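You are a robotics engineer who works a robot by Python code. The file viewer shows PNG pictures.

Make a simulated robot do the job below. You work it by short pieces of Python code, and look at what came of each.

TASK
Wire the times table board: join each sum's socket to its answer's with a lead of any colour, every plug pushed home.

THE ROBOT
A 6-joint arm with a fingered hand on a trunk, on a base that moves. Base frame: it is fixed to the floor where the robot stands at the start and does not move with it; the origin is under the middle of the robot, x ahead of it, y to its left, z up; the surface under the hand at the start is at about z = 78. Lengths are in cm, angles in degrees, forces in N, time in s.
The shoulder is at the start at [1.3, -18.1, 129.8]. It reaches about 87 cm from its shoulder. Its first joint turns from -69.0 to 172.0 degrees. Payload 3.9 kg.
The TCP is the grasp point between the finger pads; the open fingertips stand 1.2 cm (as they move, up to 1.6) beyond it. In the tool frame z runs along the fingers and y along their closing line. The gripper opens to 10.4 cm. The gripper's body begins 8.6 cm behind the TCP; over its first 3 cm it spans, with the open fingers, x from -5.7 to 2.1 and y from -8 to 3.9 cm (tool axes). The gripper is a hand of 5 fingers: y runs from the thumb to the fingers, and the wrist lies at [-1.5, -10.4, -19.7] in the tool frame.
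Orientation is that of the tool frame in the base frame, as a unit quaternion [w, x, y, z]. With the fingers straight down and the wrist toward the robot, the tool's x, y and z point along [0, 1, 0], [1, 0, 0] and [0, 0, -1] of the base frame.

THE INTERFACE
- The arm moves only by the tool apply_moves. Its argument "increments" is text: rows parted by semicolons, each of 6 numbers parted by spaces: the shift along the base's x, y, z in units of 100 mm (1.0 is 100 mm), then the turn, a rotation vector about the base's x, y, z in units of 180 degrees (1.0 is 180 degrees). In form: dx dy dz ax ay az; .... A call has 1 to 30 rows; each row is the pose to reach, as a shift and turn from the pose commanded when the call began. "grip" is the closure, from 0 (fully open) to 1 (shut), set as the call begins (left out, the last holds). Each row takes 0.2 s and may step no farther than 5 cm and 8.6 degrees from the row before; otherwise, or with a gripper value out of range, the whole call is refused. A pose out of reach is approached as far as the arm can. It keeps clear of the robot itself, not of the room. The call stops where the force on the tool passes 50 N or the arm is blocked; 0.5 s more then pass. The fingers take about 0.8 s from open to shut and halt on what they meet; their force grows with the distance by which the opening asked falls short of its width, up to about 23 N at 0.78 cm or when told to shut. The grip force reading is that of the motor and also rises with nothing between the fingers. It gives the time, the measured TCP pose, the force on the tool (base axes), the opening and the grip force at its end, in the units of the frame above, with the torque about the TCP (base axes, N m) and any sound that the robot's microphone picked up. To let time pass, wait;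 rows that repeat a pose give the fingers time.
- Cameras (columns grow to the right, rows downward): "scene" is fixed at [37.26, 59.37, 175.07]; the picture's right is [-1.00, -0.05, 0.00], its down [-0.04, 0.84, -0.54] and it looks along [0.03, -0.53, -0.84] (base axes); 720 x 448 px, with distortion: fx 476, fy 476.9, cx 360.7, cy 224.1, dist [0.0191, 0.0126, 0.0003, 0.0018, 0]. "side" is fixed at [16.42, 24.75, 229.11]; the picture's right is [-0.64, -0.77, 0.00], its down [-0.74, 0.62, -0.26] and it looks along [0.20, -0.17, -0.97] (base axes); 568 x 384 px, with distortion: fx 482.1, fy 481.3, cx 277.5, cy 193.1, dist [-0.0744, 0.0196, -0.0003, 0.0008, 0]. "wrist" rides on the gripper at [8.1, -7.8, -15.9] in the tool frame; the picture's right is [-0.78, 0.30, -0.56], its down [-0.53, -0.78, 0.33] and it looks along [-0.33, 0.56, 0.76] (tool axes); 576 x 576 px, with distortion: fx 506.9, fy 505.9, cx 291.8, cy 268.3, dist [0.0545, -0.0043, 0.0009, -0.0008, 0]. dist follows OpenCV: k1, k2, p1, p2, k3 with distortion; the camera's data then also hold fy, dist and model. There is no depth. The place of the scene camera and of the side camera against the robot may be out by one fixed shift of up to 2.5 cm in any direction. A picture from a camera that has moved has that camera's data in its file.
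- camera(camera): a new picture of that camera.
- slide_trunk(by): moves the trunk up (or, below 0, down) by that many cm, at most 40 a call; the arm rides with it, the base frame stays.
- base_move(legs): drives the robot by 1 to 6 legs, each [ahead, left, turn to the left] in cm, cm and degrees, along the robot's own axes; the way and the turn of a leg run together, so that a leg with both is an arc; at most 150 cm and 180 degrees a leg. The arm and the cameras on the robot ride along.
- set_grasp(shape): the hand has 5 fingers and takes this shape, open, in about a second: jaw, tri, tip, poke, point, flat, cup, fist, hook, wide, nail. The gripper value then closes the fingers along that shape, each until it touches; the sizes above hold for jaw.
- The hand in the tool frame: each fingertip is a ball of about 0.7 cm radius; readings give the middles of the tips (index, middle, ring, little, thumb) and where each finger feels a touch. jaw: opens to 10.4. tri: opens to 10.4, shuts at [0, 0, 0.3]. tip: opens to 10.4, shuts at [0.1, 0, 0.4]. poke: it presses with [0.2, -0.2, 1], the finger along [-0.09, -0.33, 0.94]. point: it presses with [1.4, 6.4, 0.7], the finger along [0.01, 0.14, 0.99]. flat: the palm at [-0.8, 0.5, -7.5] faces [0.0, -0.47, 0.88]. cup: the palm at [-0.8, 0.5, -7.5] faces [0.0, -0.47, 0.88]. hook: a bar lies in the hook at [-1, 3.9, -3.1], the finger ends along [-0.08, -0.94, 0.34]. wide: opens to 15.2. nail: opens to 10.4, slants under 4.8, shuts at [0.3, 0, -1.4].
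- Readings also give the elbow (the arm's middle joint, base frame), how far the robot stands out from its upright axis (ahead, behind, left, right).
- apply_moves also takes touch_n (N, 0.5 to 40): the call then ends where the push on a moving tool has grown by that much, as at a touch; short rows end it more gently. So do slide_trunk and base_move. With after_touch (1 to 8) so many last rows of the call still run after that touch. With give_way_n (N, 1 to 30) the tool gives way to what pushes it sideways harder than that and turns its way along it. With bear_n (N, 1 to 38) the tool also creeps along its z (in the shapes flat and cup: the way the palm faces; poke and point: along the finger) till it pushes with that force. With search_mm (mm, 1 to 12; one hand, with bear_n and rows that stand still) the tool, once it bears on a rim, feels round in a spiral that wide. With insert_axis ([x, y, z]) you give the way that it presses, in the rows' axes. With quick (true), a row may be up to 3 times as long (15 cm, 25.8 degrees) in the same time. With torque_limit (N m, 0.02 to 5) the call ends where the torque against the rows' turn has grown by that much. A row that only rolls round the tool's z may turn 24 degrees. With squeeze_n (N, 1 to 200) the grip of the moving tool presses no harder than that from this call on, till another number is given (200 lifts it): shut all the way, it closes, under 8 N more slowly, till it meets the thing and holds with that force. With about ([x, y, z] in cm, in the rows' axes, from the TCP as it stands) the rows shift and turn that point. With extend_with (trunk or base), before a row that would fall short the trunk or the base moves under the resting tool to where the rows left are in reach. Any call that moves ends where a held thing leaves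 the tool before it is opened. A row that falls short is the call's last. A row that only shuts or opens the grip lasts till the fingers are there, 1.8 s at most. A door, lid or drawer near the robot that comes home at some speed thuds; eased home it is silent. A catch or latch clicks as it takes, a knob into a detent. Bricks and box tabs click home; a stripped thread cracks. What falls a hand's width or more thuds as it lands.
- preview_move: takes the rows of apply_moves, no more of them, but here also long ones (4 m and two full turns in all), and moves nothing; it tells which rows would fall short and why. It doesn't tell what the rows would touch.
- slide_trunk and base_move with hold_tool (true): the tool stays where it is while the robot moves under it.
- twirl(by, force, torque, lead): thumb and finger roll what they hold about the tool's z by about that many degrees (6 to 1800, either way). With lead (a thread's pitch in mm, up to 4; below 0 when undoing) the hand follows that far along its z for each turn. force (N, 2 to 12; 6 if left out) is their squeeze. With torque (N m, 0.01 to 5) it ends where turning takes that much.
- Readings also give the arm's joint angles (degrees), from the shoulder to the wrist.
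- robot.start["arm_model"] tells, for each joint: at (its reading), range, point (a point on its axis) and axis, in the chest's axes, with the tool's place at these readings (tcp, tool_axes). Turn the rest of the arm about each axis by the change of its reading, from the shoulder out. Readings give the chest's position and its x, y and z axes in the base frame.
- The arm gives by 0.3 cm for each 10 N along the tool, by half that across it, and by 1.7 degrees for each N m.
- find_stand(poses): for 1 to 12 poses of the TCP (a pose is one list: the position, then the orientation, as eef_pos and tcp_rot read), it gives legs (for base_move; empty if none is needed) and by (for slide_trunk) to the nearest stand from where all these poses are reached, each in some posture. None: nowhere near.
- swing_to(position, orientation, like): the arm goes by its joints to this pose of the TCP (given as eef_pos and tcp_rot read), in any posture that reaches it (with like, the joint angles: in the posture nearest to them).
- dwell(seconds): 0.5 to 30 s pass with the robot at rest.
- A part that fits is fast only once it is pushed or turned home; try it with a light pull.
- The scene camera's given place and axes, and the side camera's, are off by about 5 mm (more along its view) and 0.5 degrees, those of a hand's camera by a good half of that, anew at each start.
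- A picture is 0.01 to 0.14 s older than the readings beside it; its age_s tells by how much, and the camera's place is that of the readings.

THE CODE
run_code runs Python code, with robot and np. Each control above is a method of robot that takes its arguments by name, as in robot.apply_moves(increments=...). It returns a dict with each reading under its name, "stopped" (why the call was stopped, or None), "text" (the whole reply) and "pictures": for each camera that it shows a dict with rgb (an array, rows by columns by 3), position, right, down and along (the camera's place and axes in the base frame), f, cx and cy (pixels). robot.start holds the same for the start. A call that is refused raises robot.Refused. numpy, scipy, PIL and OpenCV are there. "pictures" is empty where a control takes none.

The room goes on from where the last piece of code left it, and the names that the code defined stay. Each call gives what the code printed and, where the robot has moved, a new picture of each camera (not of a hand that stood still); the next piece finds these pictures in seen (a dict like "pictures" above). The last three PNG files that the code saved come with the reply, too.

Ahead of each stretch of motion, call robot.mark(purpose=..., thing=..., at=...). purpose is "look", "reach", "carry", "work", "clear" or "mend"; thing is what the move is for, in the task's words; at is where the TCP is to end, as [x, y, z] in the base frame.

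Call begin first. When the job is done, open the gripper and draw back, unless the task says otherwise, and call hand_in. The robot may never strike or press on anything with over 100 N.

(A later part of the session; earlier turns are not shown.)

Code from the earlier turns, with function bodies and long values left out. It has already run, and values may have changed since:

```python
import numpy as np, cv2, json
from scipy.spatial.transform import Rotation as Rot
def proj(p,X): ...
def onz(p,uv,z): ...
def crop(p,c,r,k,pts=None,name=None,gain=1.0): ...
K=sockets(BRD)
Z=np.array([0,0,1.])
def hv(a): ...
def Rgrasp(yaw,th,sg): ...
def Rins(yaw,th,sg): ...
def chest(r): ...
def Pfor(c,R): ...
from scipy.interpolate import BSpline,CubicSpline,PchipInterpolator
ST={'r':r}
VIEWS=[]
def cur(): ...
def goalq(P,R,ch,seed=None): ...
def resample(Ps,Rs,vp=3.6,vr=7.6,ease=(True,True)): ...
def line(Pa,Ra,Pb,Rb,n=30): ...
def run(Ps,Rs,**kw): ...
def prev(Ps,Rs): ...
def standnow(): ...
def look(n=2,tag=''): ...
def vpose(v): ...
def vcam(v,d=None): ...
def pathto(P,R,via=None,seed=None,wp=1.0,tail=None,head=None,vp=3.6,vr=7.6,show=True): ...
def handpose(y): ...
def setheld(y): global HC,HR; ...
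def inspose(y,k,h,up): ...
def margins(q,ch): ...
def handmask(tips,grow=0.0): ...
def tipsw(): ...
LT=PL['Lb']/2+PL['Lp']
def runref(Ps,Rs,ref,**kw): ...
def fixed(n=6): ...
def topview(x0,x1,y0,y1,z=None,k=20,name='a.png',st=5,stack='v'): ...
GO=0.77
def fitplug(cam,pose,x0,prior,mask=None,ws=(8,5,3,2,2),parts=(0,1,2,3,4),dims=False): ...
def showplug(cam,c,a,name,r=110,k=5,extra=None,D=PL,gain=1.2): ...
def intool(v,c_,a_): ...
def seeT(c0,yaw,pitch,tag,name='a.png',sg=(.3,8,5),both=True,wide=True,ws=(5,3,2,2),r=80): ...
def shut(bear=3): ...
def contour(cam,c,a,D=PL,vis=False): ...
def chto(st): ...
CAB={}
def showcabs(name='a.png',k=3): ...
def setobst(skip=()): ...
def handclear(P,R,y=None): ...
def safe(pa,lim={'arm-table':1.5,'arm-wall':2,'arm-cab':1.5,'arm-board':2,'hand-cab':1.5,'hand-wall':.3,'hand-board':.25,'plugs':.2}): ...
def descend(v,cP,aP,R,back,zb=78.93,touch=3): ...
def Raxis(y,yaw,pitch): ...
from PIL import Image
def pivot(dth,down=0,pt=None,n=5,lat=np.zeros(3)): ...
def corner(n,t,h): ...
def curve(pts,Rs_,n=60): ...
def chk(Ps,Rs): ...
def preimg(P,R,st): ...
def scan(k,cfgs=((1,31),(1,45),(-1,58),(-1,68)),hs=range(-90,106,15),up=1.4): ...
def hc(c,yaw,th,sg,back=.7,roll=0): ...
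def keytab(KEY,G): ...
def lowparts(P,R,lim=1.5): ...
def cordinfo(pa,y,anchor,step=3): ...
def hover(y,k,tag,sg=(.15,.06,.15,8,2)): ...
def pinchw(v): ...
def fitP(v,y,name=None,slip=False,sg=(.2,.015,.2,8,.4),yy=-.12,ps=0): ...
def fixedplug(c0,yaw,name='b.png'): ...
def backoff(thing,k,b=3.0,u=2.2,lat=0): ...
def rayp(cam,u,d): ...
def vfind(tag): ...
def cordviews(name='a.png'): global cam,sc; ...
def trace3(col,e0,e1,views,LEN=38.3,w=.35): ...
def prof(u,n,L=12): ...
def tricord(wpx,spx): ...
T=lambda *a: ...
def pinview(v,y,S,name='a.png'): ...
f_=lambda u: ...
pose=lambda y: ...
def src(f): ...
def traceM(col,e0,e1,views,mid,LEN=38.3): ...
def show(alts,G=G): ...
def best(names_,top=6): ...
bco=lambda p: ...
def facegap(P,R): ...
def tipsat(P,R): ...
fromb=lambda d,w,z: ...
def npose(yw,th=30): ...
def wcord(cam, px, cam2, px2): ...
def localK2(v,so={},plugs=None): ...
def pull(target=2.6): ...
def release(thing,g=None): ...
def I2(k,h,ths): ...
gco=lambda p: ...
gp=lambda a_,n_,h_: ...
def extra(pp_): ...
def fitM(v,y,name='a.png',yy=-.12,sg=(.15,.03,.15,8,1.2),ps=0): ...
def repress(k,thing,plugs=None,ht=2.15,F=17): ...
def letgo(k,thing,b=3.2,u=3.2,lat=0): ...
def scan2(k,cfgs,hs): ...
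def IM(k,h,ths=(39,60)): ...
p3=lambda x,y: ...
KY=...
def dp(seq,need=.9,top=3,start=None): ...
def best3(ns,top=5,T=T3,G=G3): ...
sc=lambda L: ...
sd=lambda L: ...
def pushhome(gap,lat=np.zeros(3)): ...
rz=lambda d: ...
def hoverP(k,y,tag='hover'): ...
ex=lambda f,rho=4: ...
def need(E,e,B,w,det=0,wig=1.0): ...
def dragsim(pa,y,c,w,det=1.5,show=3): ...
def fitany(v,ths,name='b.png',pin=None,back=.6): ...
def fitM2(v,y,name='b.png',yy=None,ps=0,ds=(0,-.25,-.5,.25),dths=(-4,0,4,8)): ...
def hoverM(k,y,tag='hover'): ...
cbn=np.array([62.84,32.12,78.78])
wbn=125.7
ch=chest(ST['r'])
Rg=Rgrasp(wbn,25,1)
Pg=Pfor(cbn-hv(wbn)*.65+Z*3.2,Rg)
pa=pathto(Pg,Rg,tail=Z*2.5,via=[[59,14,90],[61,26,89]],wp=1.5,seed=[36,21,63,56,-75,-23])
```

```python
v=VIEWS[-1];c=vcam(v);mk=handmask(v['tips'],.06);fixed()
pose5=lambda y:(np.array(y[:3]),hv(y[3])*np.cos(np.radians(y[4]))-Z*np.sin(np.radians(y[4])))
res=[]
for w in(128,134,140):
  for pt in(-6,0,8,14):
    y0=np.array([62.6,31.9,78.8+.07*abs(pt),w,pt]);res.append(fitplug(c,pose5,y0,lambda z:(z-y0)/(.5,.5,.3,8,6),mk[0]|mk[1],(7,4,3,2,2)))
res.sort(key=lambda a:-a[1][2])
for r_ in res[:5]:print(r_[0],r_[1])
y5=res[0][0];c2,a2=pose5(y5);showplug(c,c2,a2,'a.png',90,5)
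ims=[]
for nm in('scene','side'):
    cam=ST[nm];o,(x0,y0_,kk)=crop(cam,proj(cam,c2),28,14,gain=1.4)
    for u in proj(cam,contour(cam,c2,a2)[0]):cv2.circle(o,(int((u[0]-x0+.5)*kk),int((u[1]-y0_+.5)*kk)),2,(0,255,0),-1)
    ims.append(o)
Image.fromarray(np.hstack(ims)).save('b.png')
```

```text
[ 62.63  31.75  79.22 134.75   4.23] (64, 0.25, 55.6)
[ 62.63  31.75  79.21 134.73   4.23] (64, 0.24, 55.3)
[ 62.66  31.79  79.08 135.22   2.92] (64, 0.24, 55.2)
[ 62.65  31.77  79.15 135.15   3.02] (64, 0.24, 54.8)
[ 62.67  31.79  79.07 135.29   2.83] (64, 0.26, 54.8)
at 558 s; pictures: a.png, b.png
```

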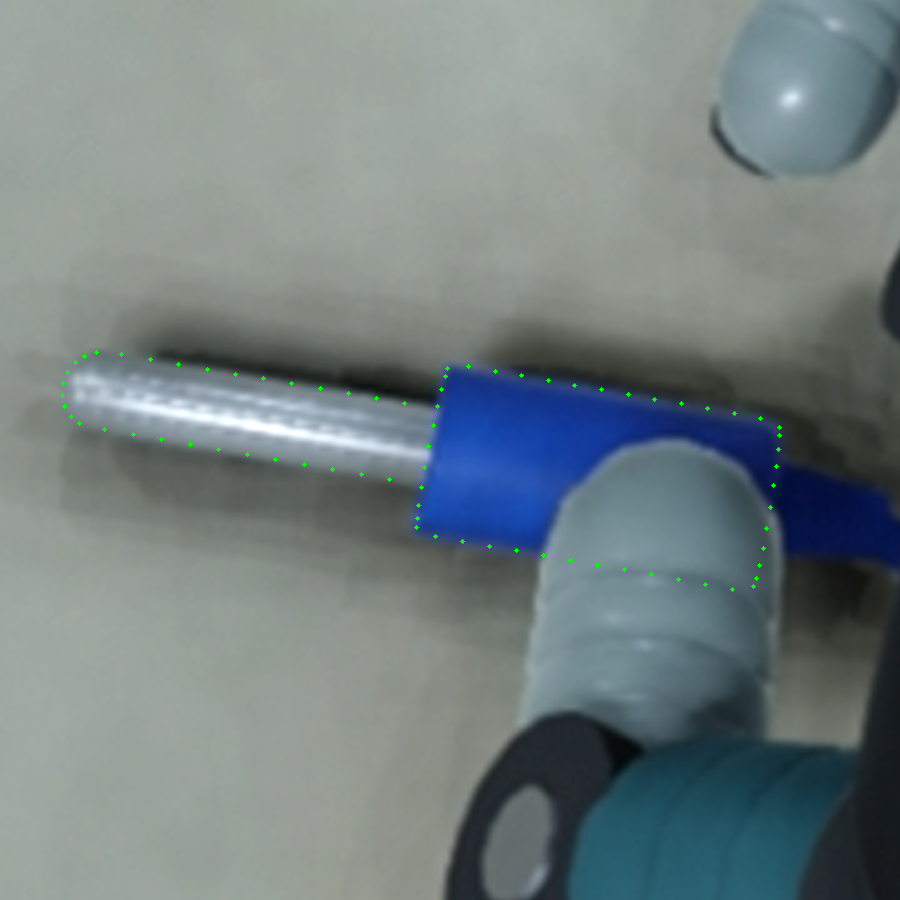

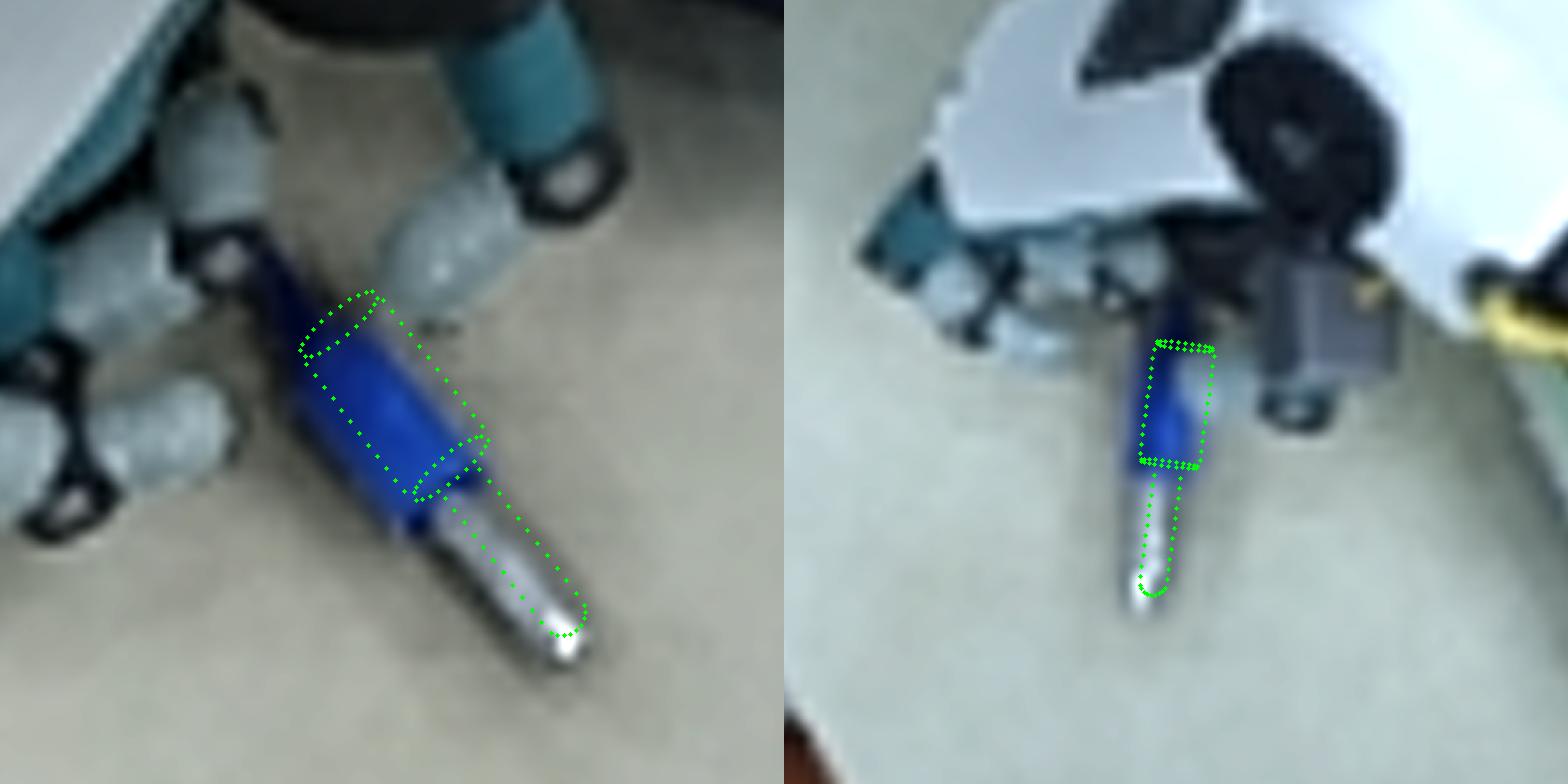

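```python
def descend2(v,c2,yaw,th,sg,back=.65,zb=78.93,h1=1.7):
    R=Rgrasp(yaw,th,sg);g=np.r_[c2[:2],zb]-hv(yaw)*back;P=Pfor(g,R);ref=vpose(v);print('clear',handclear(P,R).round(1))
    a=resample(*line(*ref,P+Z*h1,R),vp=.9,vr=5,ease=(True,False));hs=(1.1,.65,.42,.28,.17,.08,0)
    rr=runref(np.r_[a[0],[P+Z*h for h in hs]],np.r_[a[1],[R]*len(hs)],ref,touch_n=3);print(P,tipsw()[[0,4]].round(2).tolist());return rr
c2=np.array([62.66,31.79,79.05]);print([(th,hc(c2,135,th,1)[2].round(1)) for th in(25,27,30)])
rr=descend2(v,c2,135,27,1,back=.68)
if not rr['stopped'] or abs(tipsw()[0][2]-78.95)<.3:
    shut();v=look(2,'blue near held');y0=intool(v,c2,hv(135));t_=ST['r']['touch'];ym=(t_[0][1]+t_[4][1])/2;print(y0,ym)
    y=fitP(v,y0,'a.png',yy=ym,ps=0);setheld(y)
```

```text
[(25, np.float64(1.3)), (27, np.float64(1.0)), (30, np.float64(0.5))]
clear [ 0.1 10.6  1.  11.6 -0.6]
t 560.5 stop None P [62.85, 31.92, 77.81] F [-0.4, 0.5, 0.6] T [0.01, -0.01, 0.04] w 2.42 0.1 q [ 42.  20.  54.  58. -81. -34.]
    joints allow a turn about the tool's z of : [120.0, -10.0]
    stops so far : 1
[62.88 31.71 77.57] [[64.47, 33.03, 79.2], [61.87, 30.18, 79.26]]
t 563.0 stop None P [62.98, 31.78, 77.7] F [-0.2, -0.2, 2.3] T [-0.01, 0.01, -0.03] w 0.76 4.9 q [ 42.  20.  53.  58. -81. -35.]
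    mean force : [0.01, -0.46, 2.91]
    touch : [[0.24, 0.51, -1.02], None, None, None, [0.22, -0.79, -1.15]]
    joints allow a turn about the tool's z of : [120.0, -10.0]
    stops so far : 1
[0.37, 1.03, -1.3] [0.3, -1.46, -1.51] [[63.89373757335908, 32.32456672987347, 79.0252662840904], [62.24496735426996, 30.452166245565934, 79.18266129992546]]
[ 1.   -0.02 -1.09 26.95 -0.26] -0.14
in hand [ 0.75 -0.14 -1.01 26.93  0.24] (70, 0.48, 48.7) tip [ 4.63 -0.12  0.96]
at 563 s; pictures: scene, wrist, side, a.png
```

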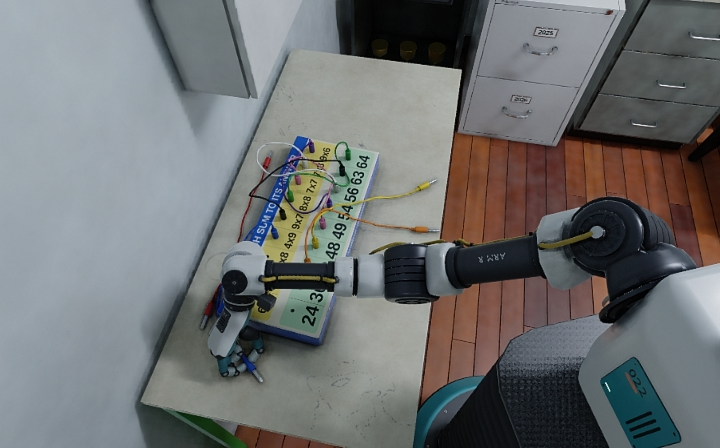

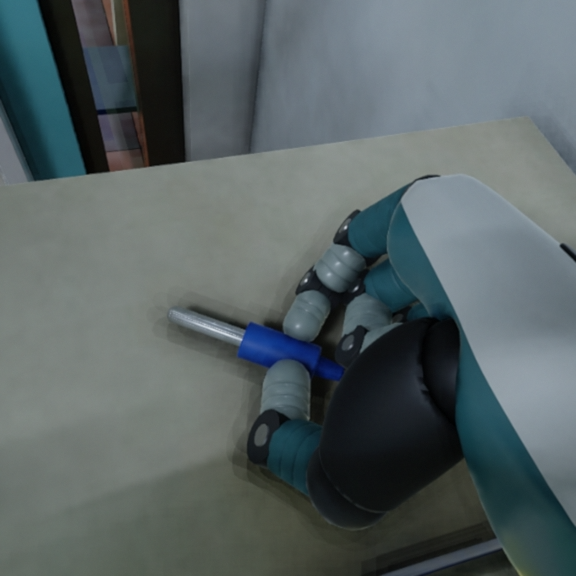

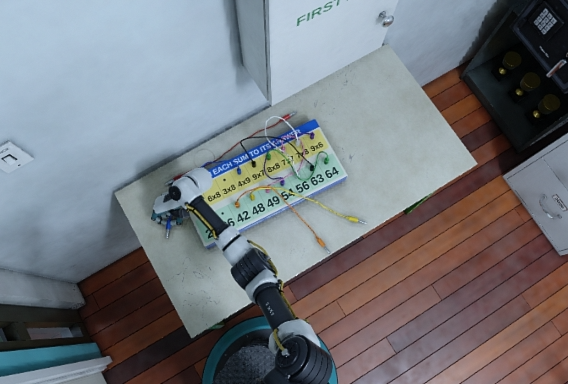

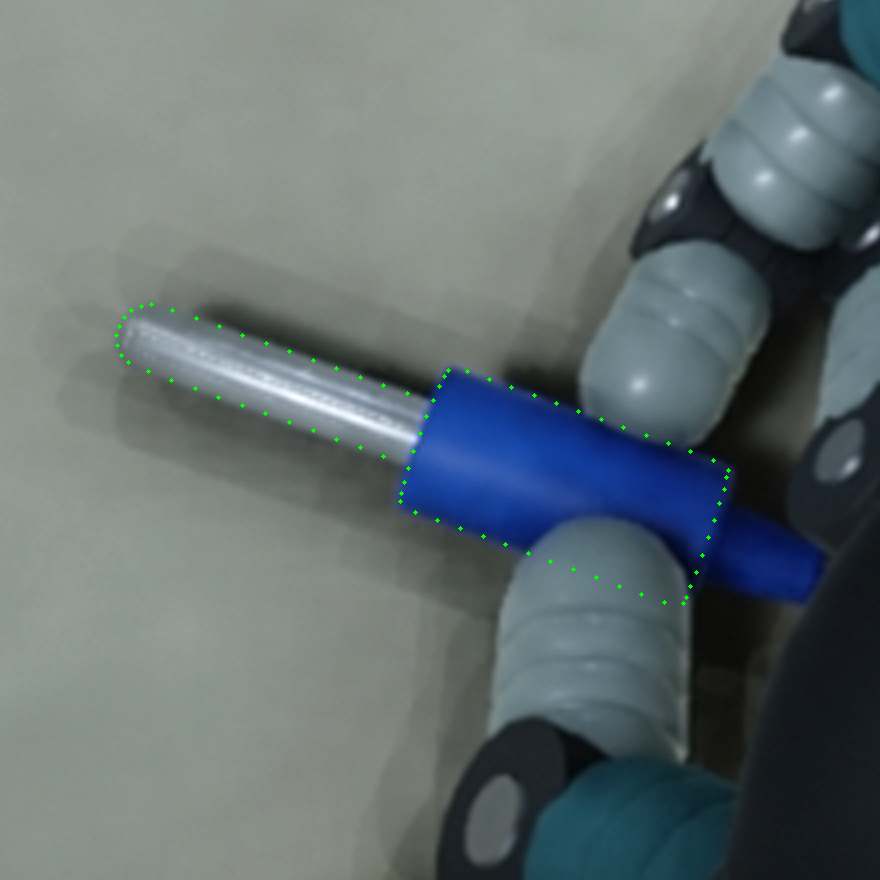

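```python
def need2(E,e,k):
    B=K[k]+Z*2.7;d=B-E;L=np.linalg.norm(d);return L+ex(np.arccos(np.clip(e@d/L,-1,1)))+ex(np.arccos(np.clip(-Z@d/L,-1,1)))+.3
def info2(pa,y,k,step=2):
    c_,a_=handpose(y)
    for p,R in list(zip(*pa))[::step]:
        E=p+R@(c_-a_*1.35);e=-R@a_;d=K[k]+Z*4-E;print(p.round(1),'exit',e.round(2),'need %.1f'%need2(E,e,k),'brg %.0f'%np.degrees(np.arctan2(-d[1],-d[0])),'anchor in tool',(R.T@d/np.linalg.norm(d)).round(2),'tipz %.1f'%(p+R@(c_+a_*LT))[2],handclear(p,R).round(1))
setobst(skip=('blue',));yh=y.copy();yh[3]-=2
Ph,Rh=inspose(yh,10,-40,.8)
pa=pathto(Ph,Rh,head=Z*4,tail=Z*1.2,via=[[61,31,87],[52,28,90],[45,21,91],[49,17,90.5]],wp=3,seed=[-13,27,119,-16,-43,-27],vp=3.0);print(safe(pa));info2(pa,y,3)
```

```text
q0 [ 42.  22.  60.  59. -85. -29.] q1 [-14.  28. 120. -17. -41. -27.]
arm-table 9.0, arm-wall 11.3, arm-cab 23.1, arm-board 8.1, hand-table 4.1, hand-wall 10.5, hand-cab 31.6, hand-board 2.0, self 3.6, plugs 4.0, joint 4.8, -j6 41.0, elbow 60.0, det 7.2
[[63.0, 31.8, 81.7], [61.6, 31.2, 86.2], [58.3, 30.2, 88.4], [53.7, 28.8, 89.7], [49.3, 26.3, 90.4], [46.3, 22.7, 90.5], [46.4, 19.1, 90.6], [50.0, 16.8, 90.4]]
18 rows; preview: every row is in reach
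True
[63.  31.8 78.7] exit [ 0.7  -0.71 -0.  ] need 33.4 brg 83 anchor in tool [-0.41 -0.76 -0.5 ] tipz 80.0 [ 1.3 10.5  1.4 12.1 12.3]
[62.8 31.7 83.6] exit [ 0.72 -0.69  0.08] need 31.6 brg 84 anchor in tool [-0.52 -0.8  -0.3 ] tipz 84.5 [ 6.2 10.9  3.2 14.4 14.1]
[60.2 30.7 87.4] exit [ 0.71 -0.62  0.33] need 30.3 brg 90 anchor in tool [-0.67 -0.75  0.01] tipz 87.1 [10.  14.7  6.2 15.8 15.8]
[55.2 29.3 89.4] exit [ 0.63 -0.55  0.55] need 29.8 brg 102 anchor in tool [-0.78 -0.56  0.28] tipz 87.9 [11.9 21.2  7.3 14.7 14.8]
[50.  26.9 90.3] exit [ 0.52 -0.48  0.71] need 29.7 brg 115 anchor in tool [-0.82 -0.31  0.49] tipz 88.0 [12.7 27.2  7.9 14.3 14.3]
[46.2 22.5 90.5] exit [ 0.39 -0.38  0.84] need 29.1 brg 128 anchor in tool [-0.73 -0.02  0.68] tipz 87.4 [12.8 31.3  7.8 13.2 13.2]
[47.2 18.3 90.5] exit [ 0.23 -0.2   0.95] need 26.9 brg 134 anchor in tool [-0.52  0.09  0.85] tipz 86.6 [12.6 30.3  7.5  9.9  9.8]
[51.7 16.3 90.2] exit [ 0.07 -0.04  1.  ] need 24.2 brg 127 anchor in tool [-0.27 -0.12  0.95] tipz 85.7 [12.  26.1  6.9  5.7  5.4]
[54.5 16.1 89.3] exit [-0.03  0.02  1.  ] need 22.9 brg 120 anchor in tool [-0.18 -0.33  0.92] tipz 84.7 [ 8.8 23.7  5.9  3.8  3.4]
at 563 s; pictures: scene, wrist, side
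```

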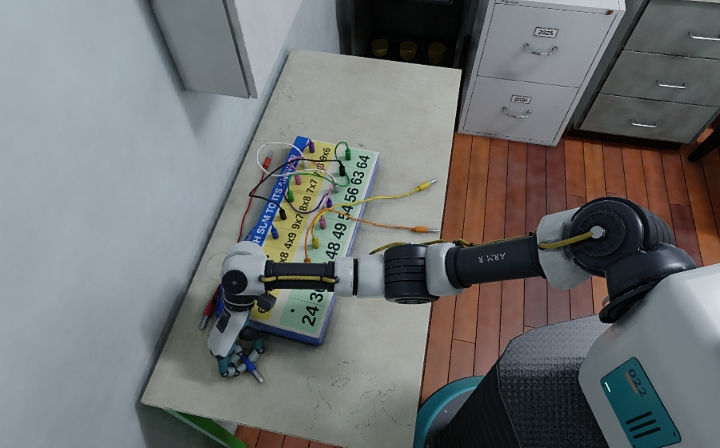

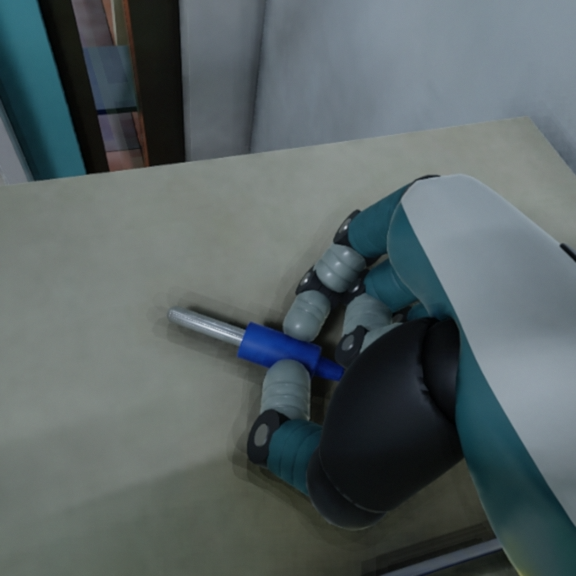

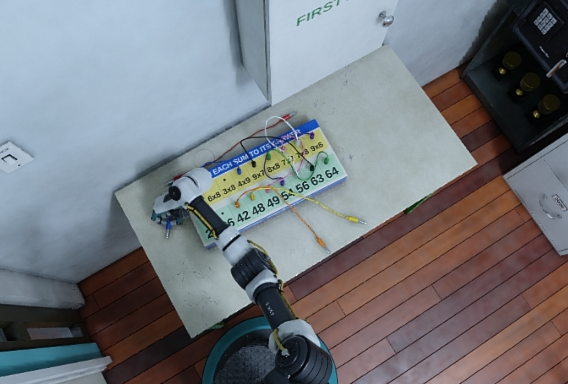

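```python
ch=chest(ST['r']);c_,a_=handpose(y)
for P_ in([40,26,90],[38.5,23,90],[41,28,92]):
  for w in(105,120):
    for th in(27,45,60):
        R_=Rgrasp(w,-th+54,1) if False else Rot.from_rotvec(hv(w+90)*np.radians(th-27)).as_matrix()@Rgrasp(w,27,1)
        try:q=goalq(np.array(P_,float),R_,ch,[0,25,110,20,-60,-10])
        except AssertionError:continue
        E=P_+R_@(c_-a_*1.35);print(P_,w,th-27,q.round(),margins(q[None],ch)[0][[0,8,10,11,13]].round(1),(-R_@a_).round(2),'need %.1f'%need2(E,-R_@a_,3))
```

```text
[40, 26, 90] 105 33 [ -7.  14. 146.   5. -99.   8.] [14.4  2.1 -2.2 99.1  5.5] [ 0.21 -0.81  0.54] need 34.0
[40, 26, 90] 120 33 [-16.  41. 148.  25. -82.  18.] [17.8  8.6 -3.6 82.1  2.8] [ 0.42 -0.73  0.54] need 33.7
[38.5, 23, 90] 105 33 [-26.  51. 150.  15. -79.  41.] [21.2  7.  -5.8 79.4  0.8] [ 0.21 -0.81  0.54] need 33.3
[41, 28, 92] 105 18 [-16.  52. 147.  32. -76.  47.] [19.9 10.3 -3.2 76.2  1.9] [ 0.24 -0.92  0.31] need 34.2
[41, 28, 92] 105 33 [   2.    3.  145.   -2. -107.   -2.] [ 12.7  -1.8  -0.8 107.    6.7] [ 0.21 -0.81  0.54] need 35.1
[41, 28, 92] 120 33 [ -4.  24. 147.  21. -99.   6.] [13.2  5.2 -3.4 98.9  4.3] [ 0.42 -0.73  0.54] need 34.8
at 563 s; pictures: none, as the robot has not moved
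```

```python
def pitched(w,p,th=27):return Rot.from_rotvec(hv(w+90)*np.radians(p)).as_matrix()@Rgrasp(w,th,1)
now=standnow()
for dz in(now[3],0):
  ch2=chto((*now[:3],dz))[0];print('dz',dz)
  for P_ in([52,35,89],[48,31,90],[45,26,90],[46,20,90.5]):
    o=[]
    for w,p in((120,10),(100,20),(85,25),(100,45),(85,50),(110,70)):
        R_=pitched(w,p)
        try:q=goalq(np.array(P_,float),R_,ch2,[0,25,110,20,-60,-10])
        except AssertionError:o.append('-');continue
        m=margins(q[None],ch2)[0];E=P_+R_@(c_-a_*1.35);o.append('%d/%d: s%.0f j%.0f d%.0f n%.0f'%(w,p,m[8],m[10],m[13],need2(E,-R_@a_,3)))
    print(P_,' | '.join(o))
G3=np.array([[*now[:3],z] for z in(-8,-4,0,3)]);T3=keytab({n:KY[n] for n in('36','rpin','rL','24')},G3);print({n:T3[n].round(1) for n in T3})
```

```text
dz -7.989999999999995
[52, 35, 89] 120/10: s4 j24 d19 n34 | 100/20: s-2 j19 d19 n35 | 85/25: s-7 j12 d22 n35 | 100/45: s-8 j4 d24 n36 | 85/50: s-8 j0 d28 n37 | 110/70: s-12 j-6 d21 n39
[48, 31, 90] 120/10: s9 j17 d11 n32 | 100/20: s1 j13 d12 n33 | 85/25: s-6 j16 d15 n33 | 100/45: s-10 j7 d18 n34 | 85/50: s-10 j1 d21 n35 | 110/70: s-15 j-6 d16 n36
[45, 26, 90] - | 100/20: s9 j5 d5 n30 | 85/25: s1 j7 d9 n31 | 100/45: s-6 j11 d13 n32 | 85/50: s-11 j9 d17 n32 | 110/70: s-16 j0 d12 n34
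[46, 20, 90.5] - | - | 85/25: s13 j6 d3 n26 | 100/45: s5 j9 d8 n27 | 85/50: s-1 j15 d14 n28 | 110/70: s-5 j13 d12 n29
dz 0
[52, 35, 89] 120/10: s3 j35 d24 n34 | 100/20: s-3 j24 d24 n35 | 85/25: s-9 j14 d26 n35 | 100/45: s-11 j7 d27 n36 | 85/50: s-10 j3 d31 n37 | 110/70: s-14 j-0 d24 n39
[48, 31, 90] 120/10: s7 j25 d17 n32 | 100/20: s0 j21 d17 n33 | 85/25: s-6 j19 d19 n33 | 100/45: s-11 j10 d21 n34 | 85/50: s-13 j5 d25 n35 | 110/70: s-17 j-0 d19 n36
[45, 26, 90] 120/10: s12 j21 d10 n29 | 100/20: s6 j15 d11 n30 | 85/25: s0 j17 d14 n31 | 100/45: s-6 j19 d16 n32 | 85/50: s-10 j11 d20 n32 | 110/70: s-13 j6 d15 n34
[46, 20, 90.5] 120/10: s15 j26 d3 n24 | 100/20: s13 j18 d6 n25 | 85/25: s8 j17 d10 n26 | 100/45: s3 j18 d14 n27 | 85/50: s-1 j25 d19 n28 | 110/70: s-4 j22 d15 n29
{'36': array([1.5, 1.5, 1.2, 0.6]), 'rpin': array([ 2.4,  0.9, -9. , -9. ]), 'rL': array([ 1.4, -9. , -9. , -9. ]), '24': array([1.5, 1.2, 0.8, 0.6])}
at 563 s; pictures: none, as the robot has not moved
```

```python
Pa,Ra=cur()
pts=[Pa,Pa+Z*3,[61,35,84.5],[56,37,87.5],[49.5,33.5,89.5],[45.3,26,90.3],[46.3,20,90.5],[50.5,17,90.3],Ph+Z*1.2,Ph]
Rk=[Ra,Ra,pitched(135,2),pitched(132,5),pitched(124,12),pitched(112,28),pitched(106,46),pitched(120,70),Rh,Rh]
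from scipy.spatial.transform import RotationSpline
def curve2(pts,Rk,n=120):
    pts=np.array(pts,float);Rr=Rot.from_matrix(np.array(Rk));dr=np.degrees((Rr[1:]*Rr[:-1].inv()).magnitude());d=np.r_[0,np.cumsum(np.linalg.norm(np.diff(pts,axis=0),axis=1)+dr*.2)];u=np.linspace(0,d[-1],n)
    rv=(Rr*Rr[len(Rk)//2].inv()).as_rotvec();return PchipInterpolator(d,pts)(u),(Rot.from_rotvec(PchipInterpolator(d,rv)(u))*Rr[len(Rk)//2]).as_matrix()
pa=resample(*curve2(pts,Rk),vp=3.0,vr=7);chk(*pa);print(prev(*pa));info2(pa,y,3);print(ST['qs'][::2].round().astype(int).tolist())
```

```text
arm-table 9.3, arm-wall 11.4, arm-cab 24.2, arm-board 5.2, hand-table 1.2, hand-wall 10.5, hand-cab 31.4, hand-board 0.8, self 4.1, plugs 3.3, joint 5.5, -j6 38.9, elbow 53.1, det 6.0
hand [ 1.27 10.46  1.4   3.31  3.03] q end [-14.  27. 118. -19. -39. -27.]
25 rows; preview: every row is in reach
every row is in reach
[63.  31.8 78.7] exit [ 0.7  -0.71 -0.  ] need 33.4 brg 83 anchor in tool [-0.41 -0.76 -0.5 ] tipz 80.0 [ 1.3 10.5  1.4 12.1 12.3]
[62.2 33.3 83. ] exit [ 0.7  -0.71  0.01] need 33.2 brg 85 anchor in tool [-0.53 -0.76 -0.37] tipz 84.2 [ 5.6 11.6  4.1 14.3 14.1]
[58.6 36.4 86.3] exit [ 0.69 -0.72  0.06] need 35.3 brg 92 anchor in tool [-0.69 -0.66 -0.29] tipz 87.2 [ 8.8 15.9  7.8 16.7 16.4]
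[53.4 36.3 88.4] exit [ 0.63 -0.77  0.12] need 35.5 brg 102 anchor in tool [-0.86 -0.46 -0.22] tipz 89.1 [11.  21.7  8.6 17.6 17.1]
[48.9 32.9 89.6] exit [ 0.52 -0.82  0.23] need 33.5 brg 112 anchor in tool [-0.98 -0.18 -0.1 ] tipz 89.8 [12.3 26.6  8.2 17.3 17.1]
[45.7 28.1 90.2] exit [ 0.38 -0.84  0.39] need 31.2 brg 122 anchor in tool [-0.99  0.13  0.1 ] tipz 89.5 [12.8 30.3  7.9 14.3 14.2]
[45.5 23.1 90.4] exit [ 0.26 -0.78  0.58] need 28.3 brg 129 anchor in tool [-0.88  0.35  0.33] tipz 88.8 [13.  29.9  8.  12.1 11.6]
[46.6 19.5 90.5] exit [ 0.18 -0.64  0.75] need 26.1 brg 133 anchor in tool [-0.72  0.43  0.54] tipz 87.9 [13.  28.6  8.  10.3  9.8]
[48.6 17.9 90.4] exit [ 0.18 -0.46  0.87] need 24.6 brg 131 anchor in tool [-0.62  0.31  0.72] tipz 87.1 [12.7 27.1  7.7  8.6  8.5]
[50.7 16.9 90.3] exit [ 0.16 -0.28  0.95] need 23.6 brg 128 anchor in tool [-0.5   0.12  0.86] tipz 86.4 [12.4 25.8  7.4  7.   6.8]
[52.6 16.4 90.2] exit [ 0.09 -0.12  0.99] need 23.4 brg 124 anchor in tool [-0.33 -0.1   0.94] tipz 85.9 [12.1 24.9  7.1  5.6  5.3]
[54.2 16.1 90. ] exit [-0.01  0.    1.  ] need 23.3 brg 121 anchor in tool [-0.17 -0.29  0.94] tipz 85.4 [10.  23.9  6.7  4.6  4. ]
[54.5 16.1 88.5] exit [-0.03  0.02  1.  ] need 22.6 brg 120 anchor in tool [-0.23 -0.34  0.91] tipz 83.9 [ 8.  23.7  5.2  3.3  3. ]
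[[43, 21, 53, 59, -82, -34], [39, 21, 68, 58, -87, -24], [31, 19, 88, 54, -90, -12], [21, 20, 109, 49, -92, -1], [10, 27, 125, 45, -89, 10], [-1, 35, 136, 34, -87, 19], [-4, 34, 138, 19, -91, 17], [-2, 25, 135, 2, -93, 3], [-3, 21, 132, -7, -85, -11], [-5, 21, 128, -11, -74, -21], [-9, 23, 125, -13, -59, -26], [-13, 27, 121, -16, -44, -27], [-14, 27, 118, -19, -39, -27]]
at 563 s; pictures: scene, wrist, side
```

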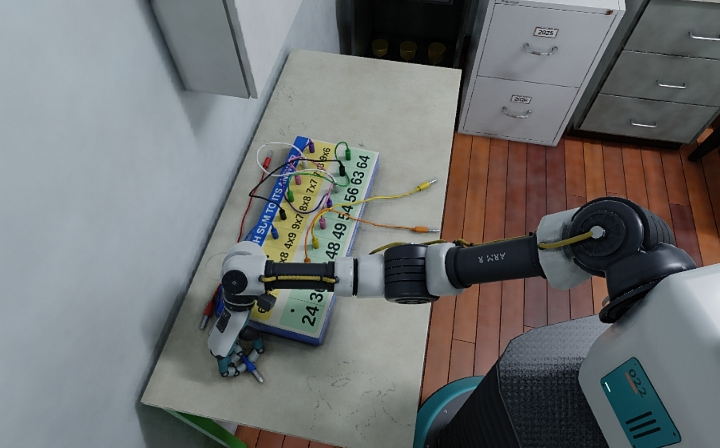

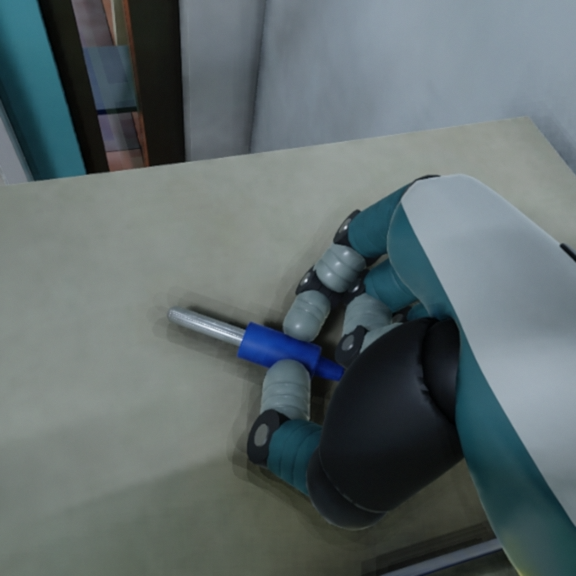

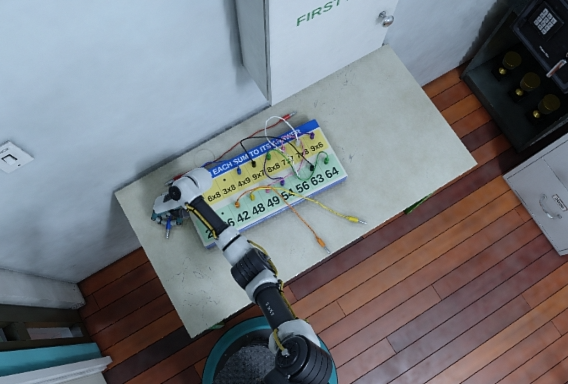

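```python
pts=[Pa,Pa+Z*4.5,[62,33.3,86],[56.5,36.7,88.3],[49.5,33.5,89.7],[45.3,26,90.3],[46.3,20,90.5],[50.5,17,90.3],Ph+Z*1.2,Ph]
pa=resample(*curve2(pts,Rk),vp=3.0,vr=7);chk(*pa)
if 'every' in prev(*pa):
    robot.mark(purpose='carry',thing='blue plug to the 36 socket',at=Ph.round(1).tolist())
    rr=run(*pa,squeeze_n=8);v,y,KL=hoverP(10,y);fixed();showcabs('c.png')
```

```text
arm-table 9.5, arm-wall 11.4, arm-cab 23.1, arm-board 5.2, hand-table 1.2, hand-wall 10.5, hand-cab 31.4, hand-board 0.8, self 4.1, plugs 3.3, joint 5.4, -j6 38.9, elbow 53.1, det 6.0
hand [ 1.29 10.46  1.4   3.31  3.03] q end [-14.  27. 118. -19. -39. -27.]
25 rows; preview: every row is in reach
t 565.0 stop stopped in row 8: the held thing left the tool; the commanded pose is now the measured one P [56.37, 36.58, 88.23] F [0.1, -0.2, -0.1] T [0.01, 0.02, 0.02] w 0.0 4.0 q [ 27.  19. 100.  51. -92.  -5.]
    joints allow a turn about the tool's z of : [90.0, -60.0]
    heard : thud
    stops so far : 1
    stopped in row 8 : the held thing left the tool; the commanded pose is now the measured one
Traceback (most recent call last):
  File "code326", line 5, in <module>
    rr=run(*pa,squeeze_n=8);v,y,KL=hoverP(10,y);fixed();showcabs('c.png')
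                                   ~~~~~~^^^^^^
  File "code283", line 2, in hoverP
    v=look(3,tag+' '+names[k]);t_=ST['r']['touch'];ym=(t_[0][1]+t_[4][1])/2;f_=ST['r']['fingertips'];yf=(f_[0][1]+f_[4][1])/2;print('touch',t_[0],t_[4],'mid %.2f tipsmid %.2f'%(ym,yf))
                                  ~~~~~~~^^^^^^^^^
KeyError: 'touch'
at 565 s; pictures: scene, wrist, side
```

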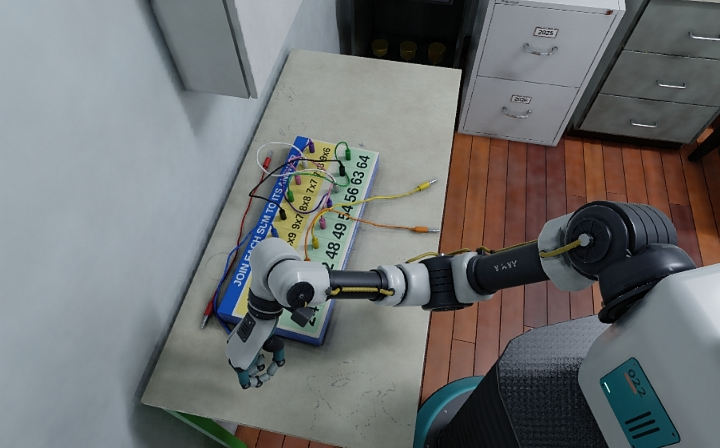

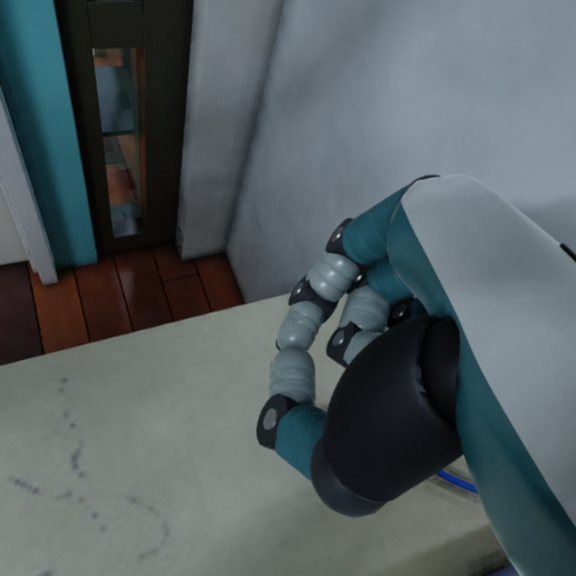

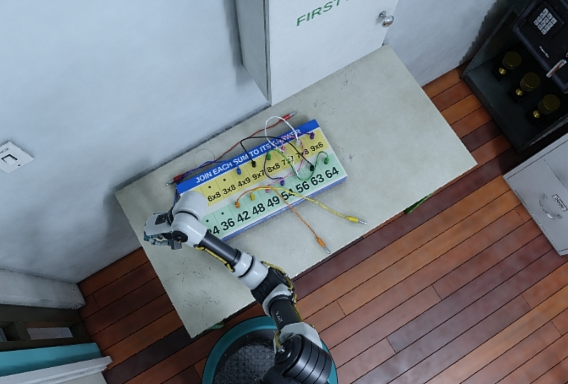

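```python
setheld(None);fixed();topview(40,85,-5,50,k=17,stack='h',name='c.png')
v=VIEWS[-1];c=vcam(v);print([np.array(onz(c,np.array(p,float),78.6)).round(1) for p in([438,474],[476,489])])
o,_=crop(ST['scene'],np.array([245,320.]),70,6,gain=1.4);o2,_=crop(ST['side'],np.array([185,205.]),70,6,gain=1.3);Image.fromarray(np.hstack([o,o2])).save('a.png')
```

```text
[array([64.8, 28.7, 78.6]), array([66.4, 27. , 78.6])]
at 565 s; pictures: c.png, a.png
```

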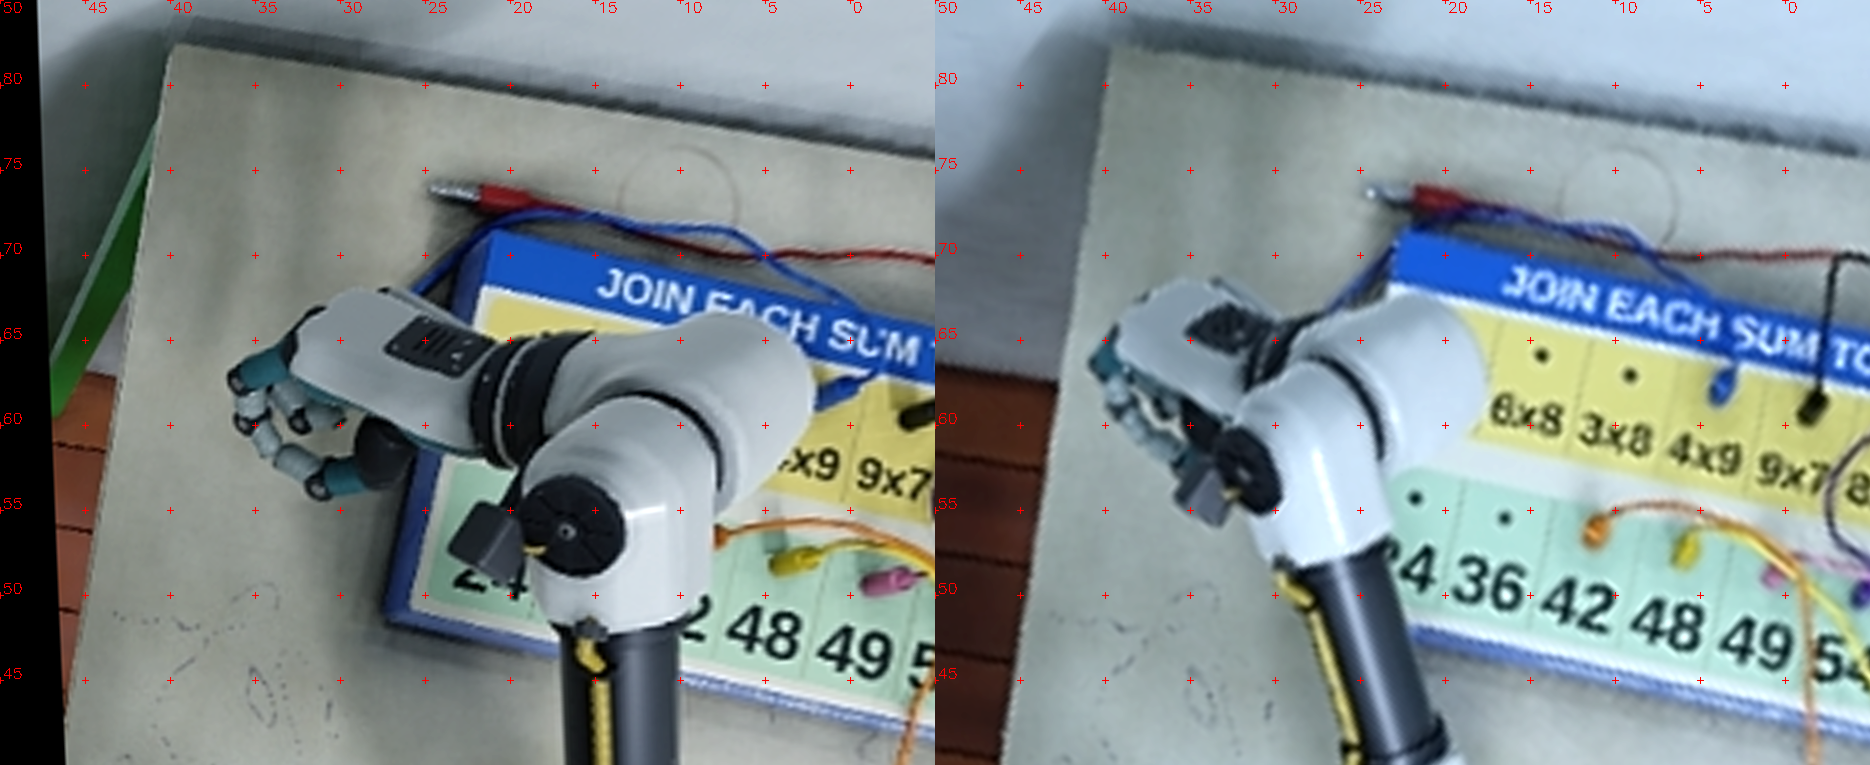

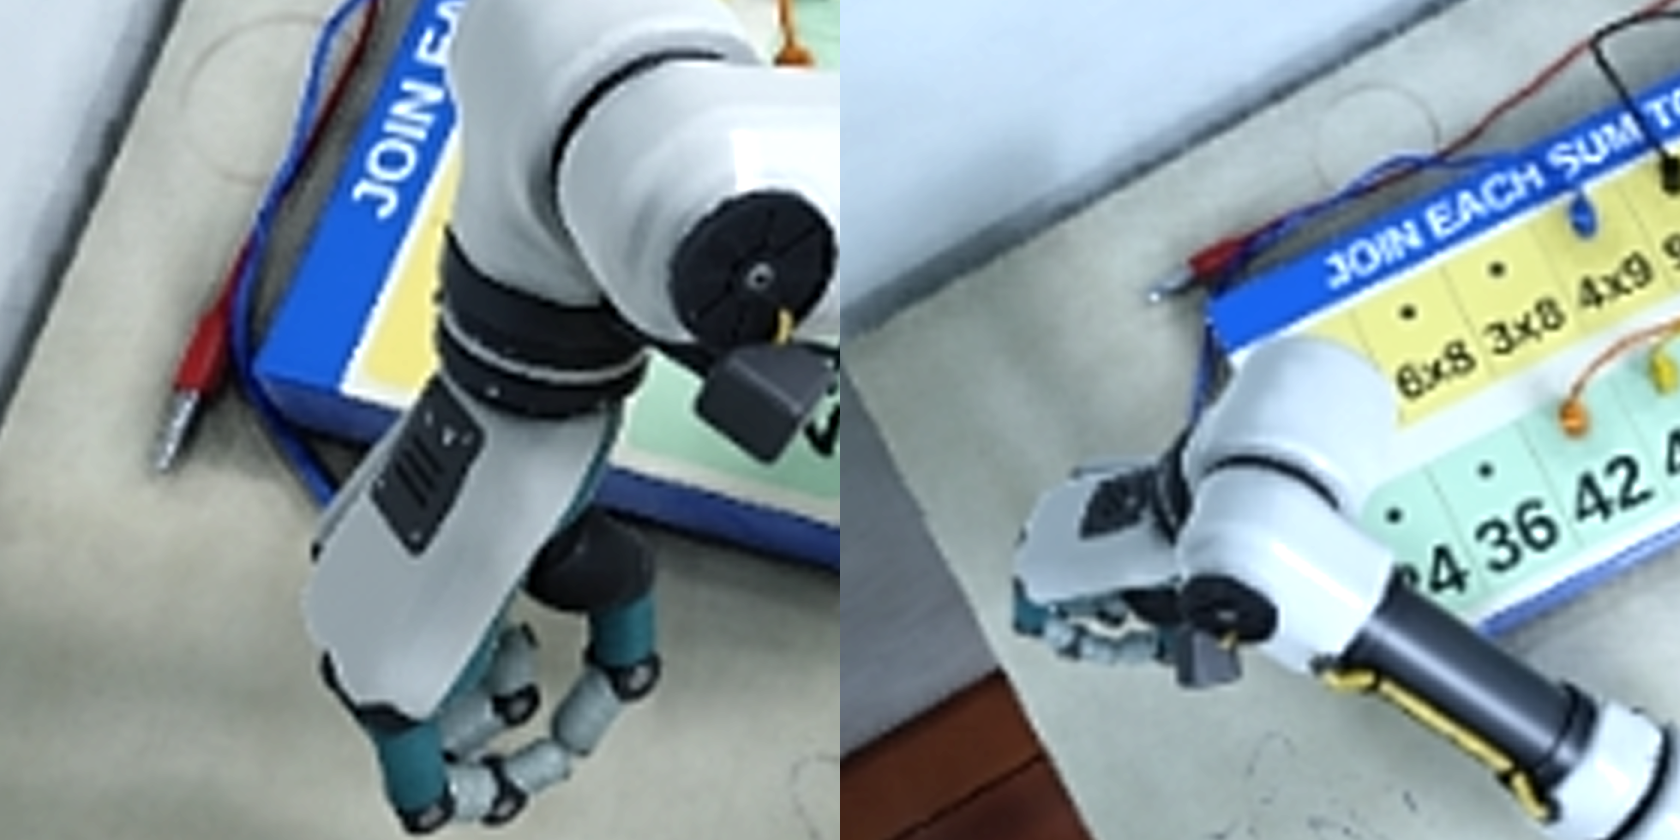

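```python
cb=np.array([62.6,31.2,78.8]);Rg=Rgrasp(134,27,1);Pg=Pfor(cb-hv(134)*.65+Z*4.0,Rg);Pa,Ra=cur()
pa=resample(*curve([Pa,(Pa+Pg)/2+Z*1.2,Pg],[Ra,Rg,Rg]),vp=2.2);chk(*pa)
robot.mark(purpose='mend',thing='pick up the fallen plug of the blue lead',at=Pfor(cb,Rg).round(1).tolist())
rr=run(*pa,grip=GO,squeeze_n=5);v=look(2,'blue fallen');c=vcam(v);print(np.array(proj(c,cb)).round())
```

```text
arm-table 10.7, arm-wall 11.6, arm-cab 23.1, arm-board 7.9, hand-table 4.0, hand-wall 10.6, hand-cab 31.8, hand-board 1.7, self 5.2, plugs 9.0, joint 23.4, -j6 84.6, elbow 61.8, det 29.1
hand [ 4.   10.62  1.7  12.43 12.33] q end [ 40.  23.  62.  60. -85. -28.]
t 567.0 stop None P [62.66, 31.08, 81.56] F [0.2, 0.5, -0.6] T [0.02, -0.03, 0.0] w 2.38 0.2 q [ 39.  23.  64.  60. -85. -27.]
    joints allow a turn about the tool's z of : [130.0, -20.0]
    stops so far : 1
[268. 379.]
at 567 s; pictures: scene, wrist, side
```

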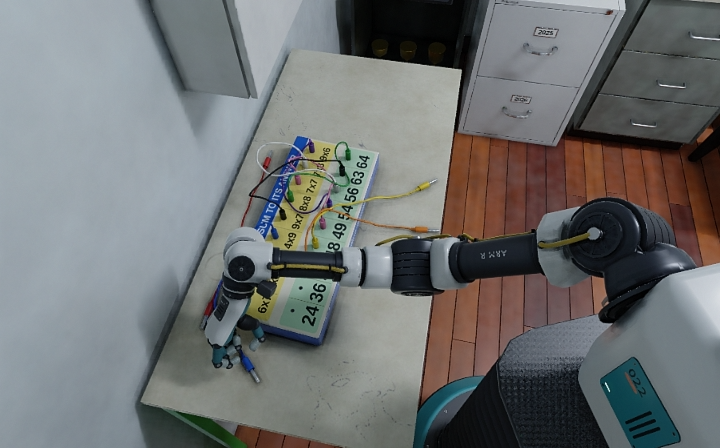

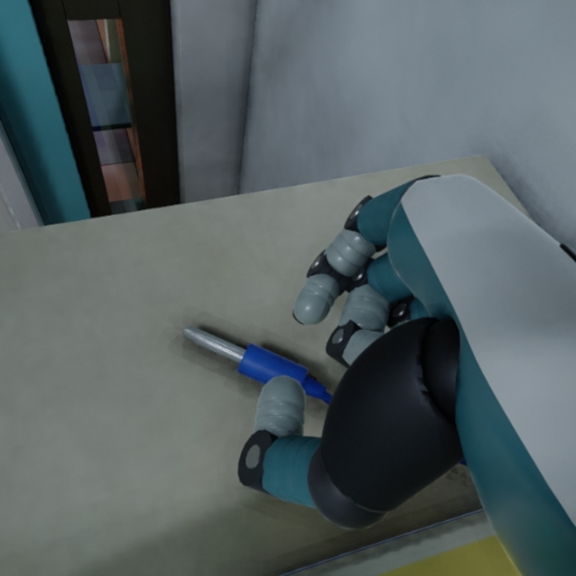

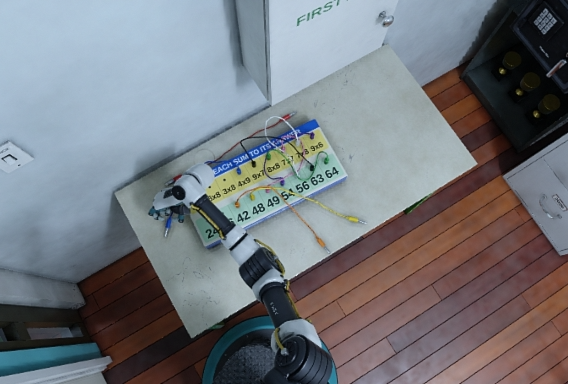

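```python
def fit5(v,c0,ws_,pts_=(0,6),name='a.png'):
    c=vcam(v);mk=handmask(v['tips'],.06);res=[]
    for w in ws_:
        for pt in pts_:
            y0=np.array([c0[0],c0[1],c0[2]+.06*abs(pt),w,pt]);res.append(fitplug(c,pose5,y0,lambda z:(z-y0)/(.5,.5,.25,8,5),mk[0]|mk[1],(7,4,3,2,2)))
    res.sort(key=lambda a:-a[1][2])
    for r_ in res[:4]:print(r_[0],r_[1])
    y5=res[0][0];c2,a2=pose5(y5)
    if name:showplug(c,c2,a2,name,90,5)
    return y5
c0=np.array(onz(c,np.array([273,368.]),78.9)).ravel();y5=fit5(v,c0,(120,126,132))
print([(th,hc(y5[:3],y5[3],th,1)[2].round(1)) for th in(22,25,27,30)])
```

```text
[ 62.85  31.36  79.25 127.54   3.45] (63, 0.25, 55.2)
[ 62.85  31.35  79.26 127.48   3.6 ] (63, 0.25, 54.7)
[ 62.89  31.4   79.13 128.16   1.94] (67, 0.26, 54.5)
[ 62.89  31.4   79.11 128.06   2.22] (66, 0.25, 53.6)
[(22, np.float64(0.9)), (25, np.float64(0.5)), (27, np.float64(0.2)), (30, np.float64(-0.3))]
at 567 s; pictures: a.png
```

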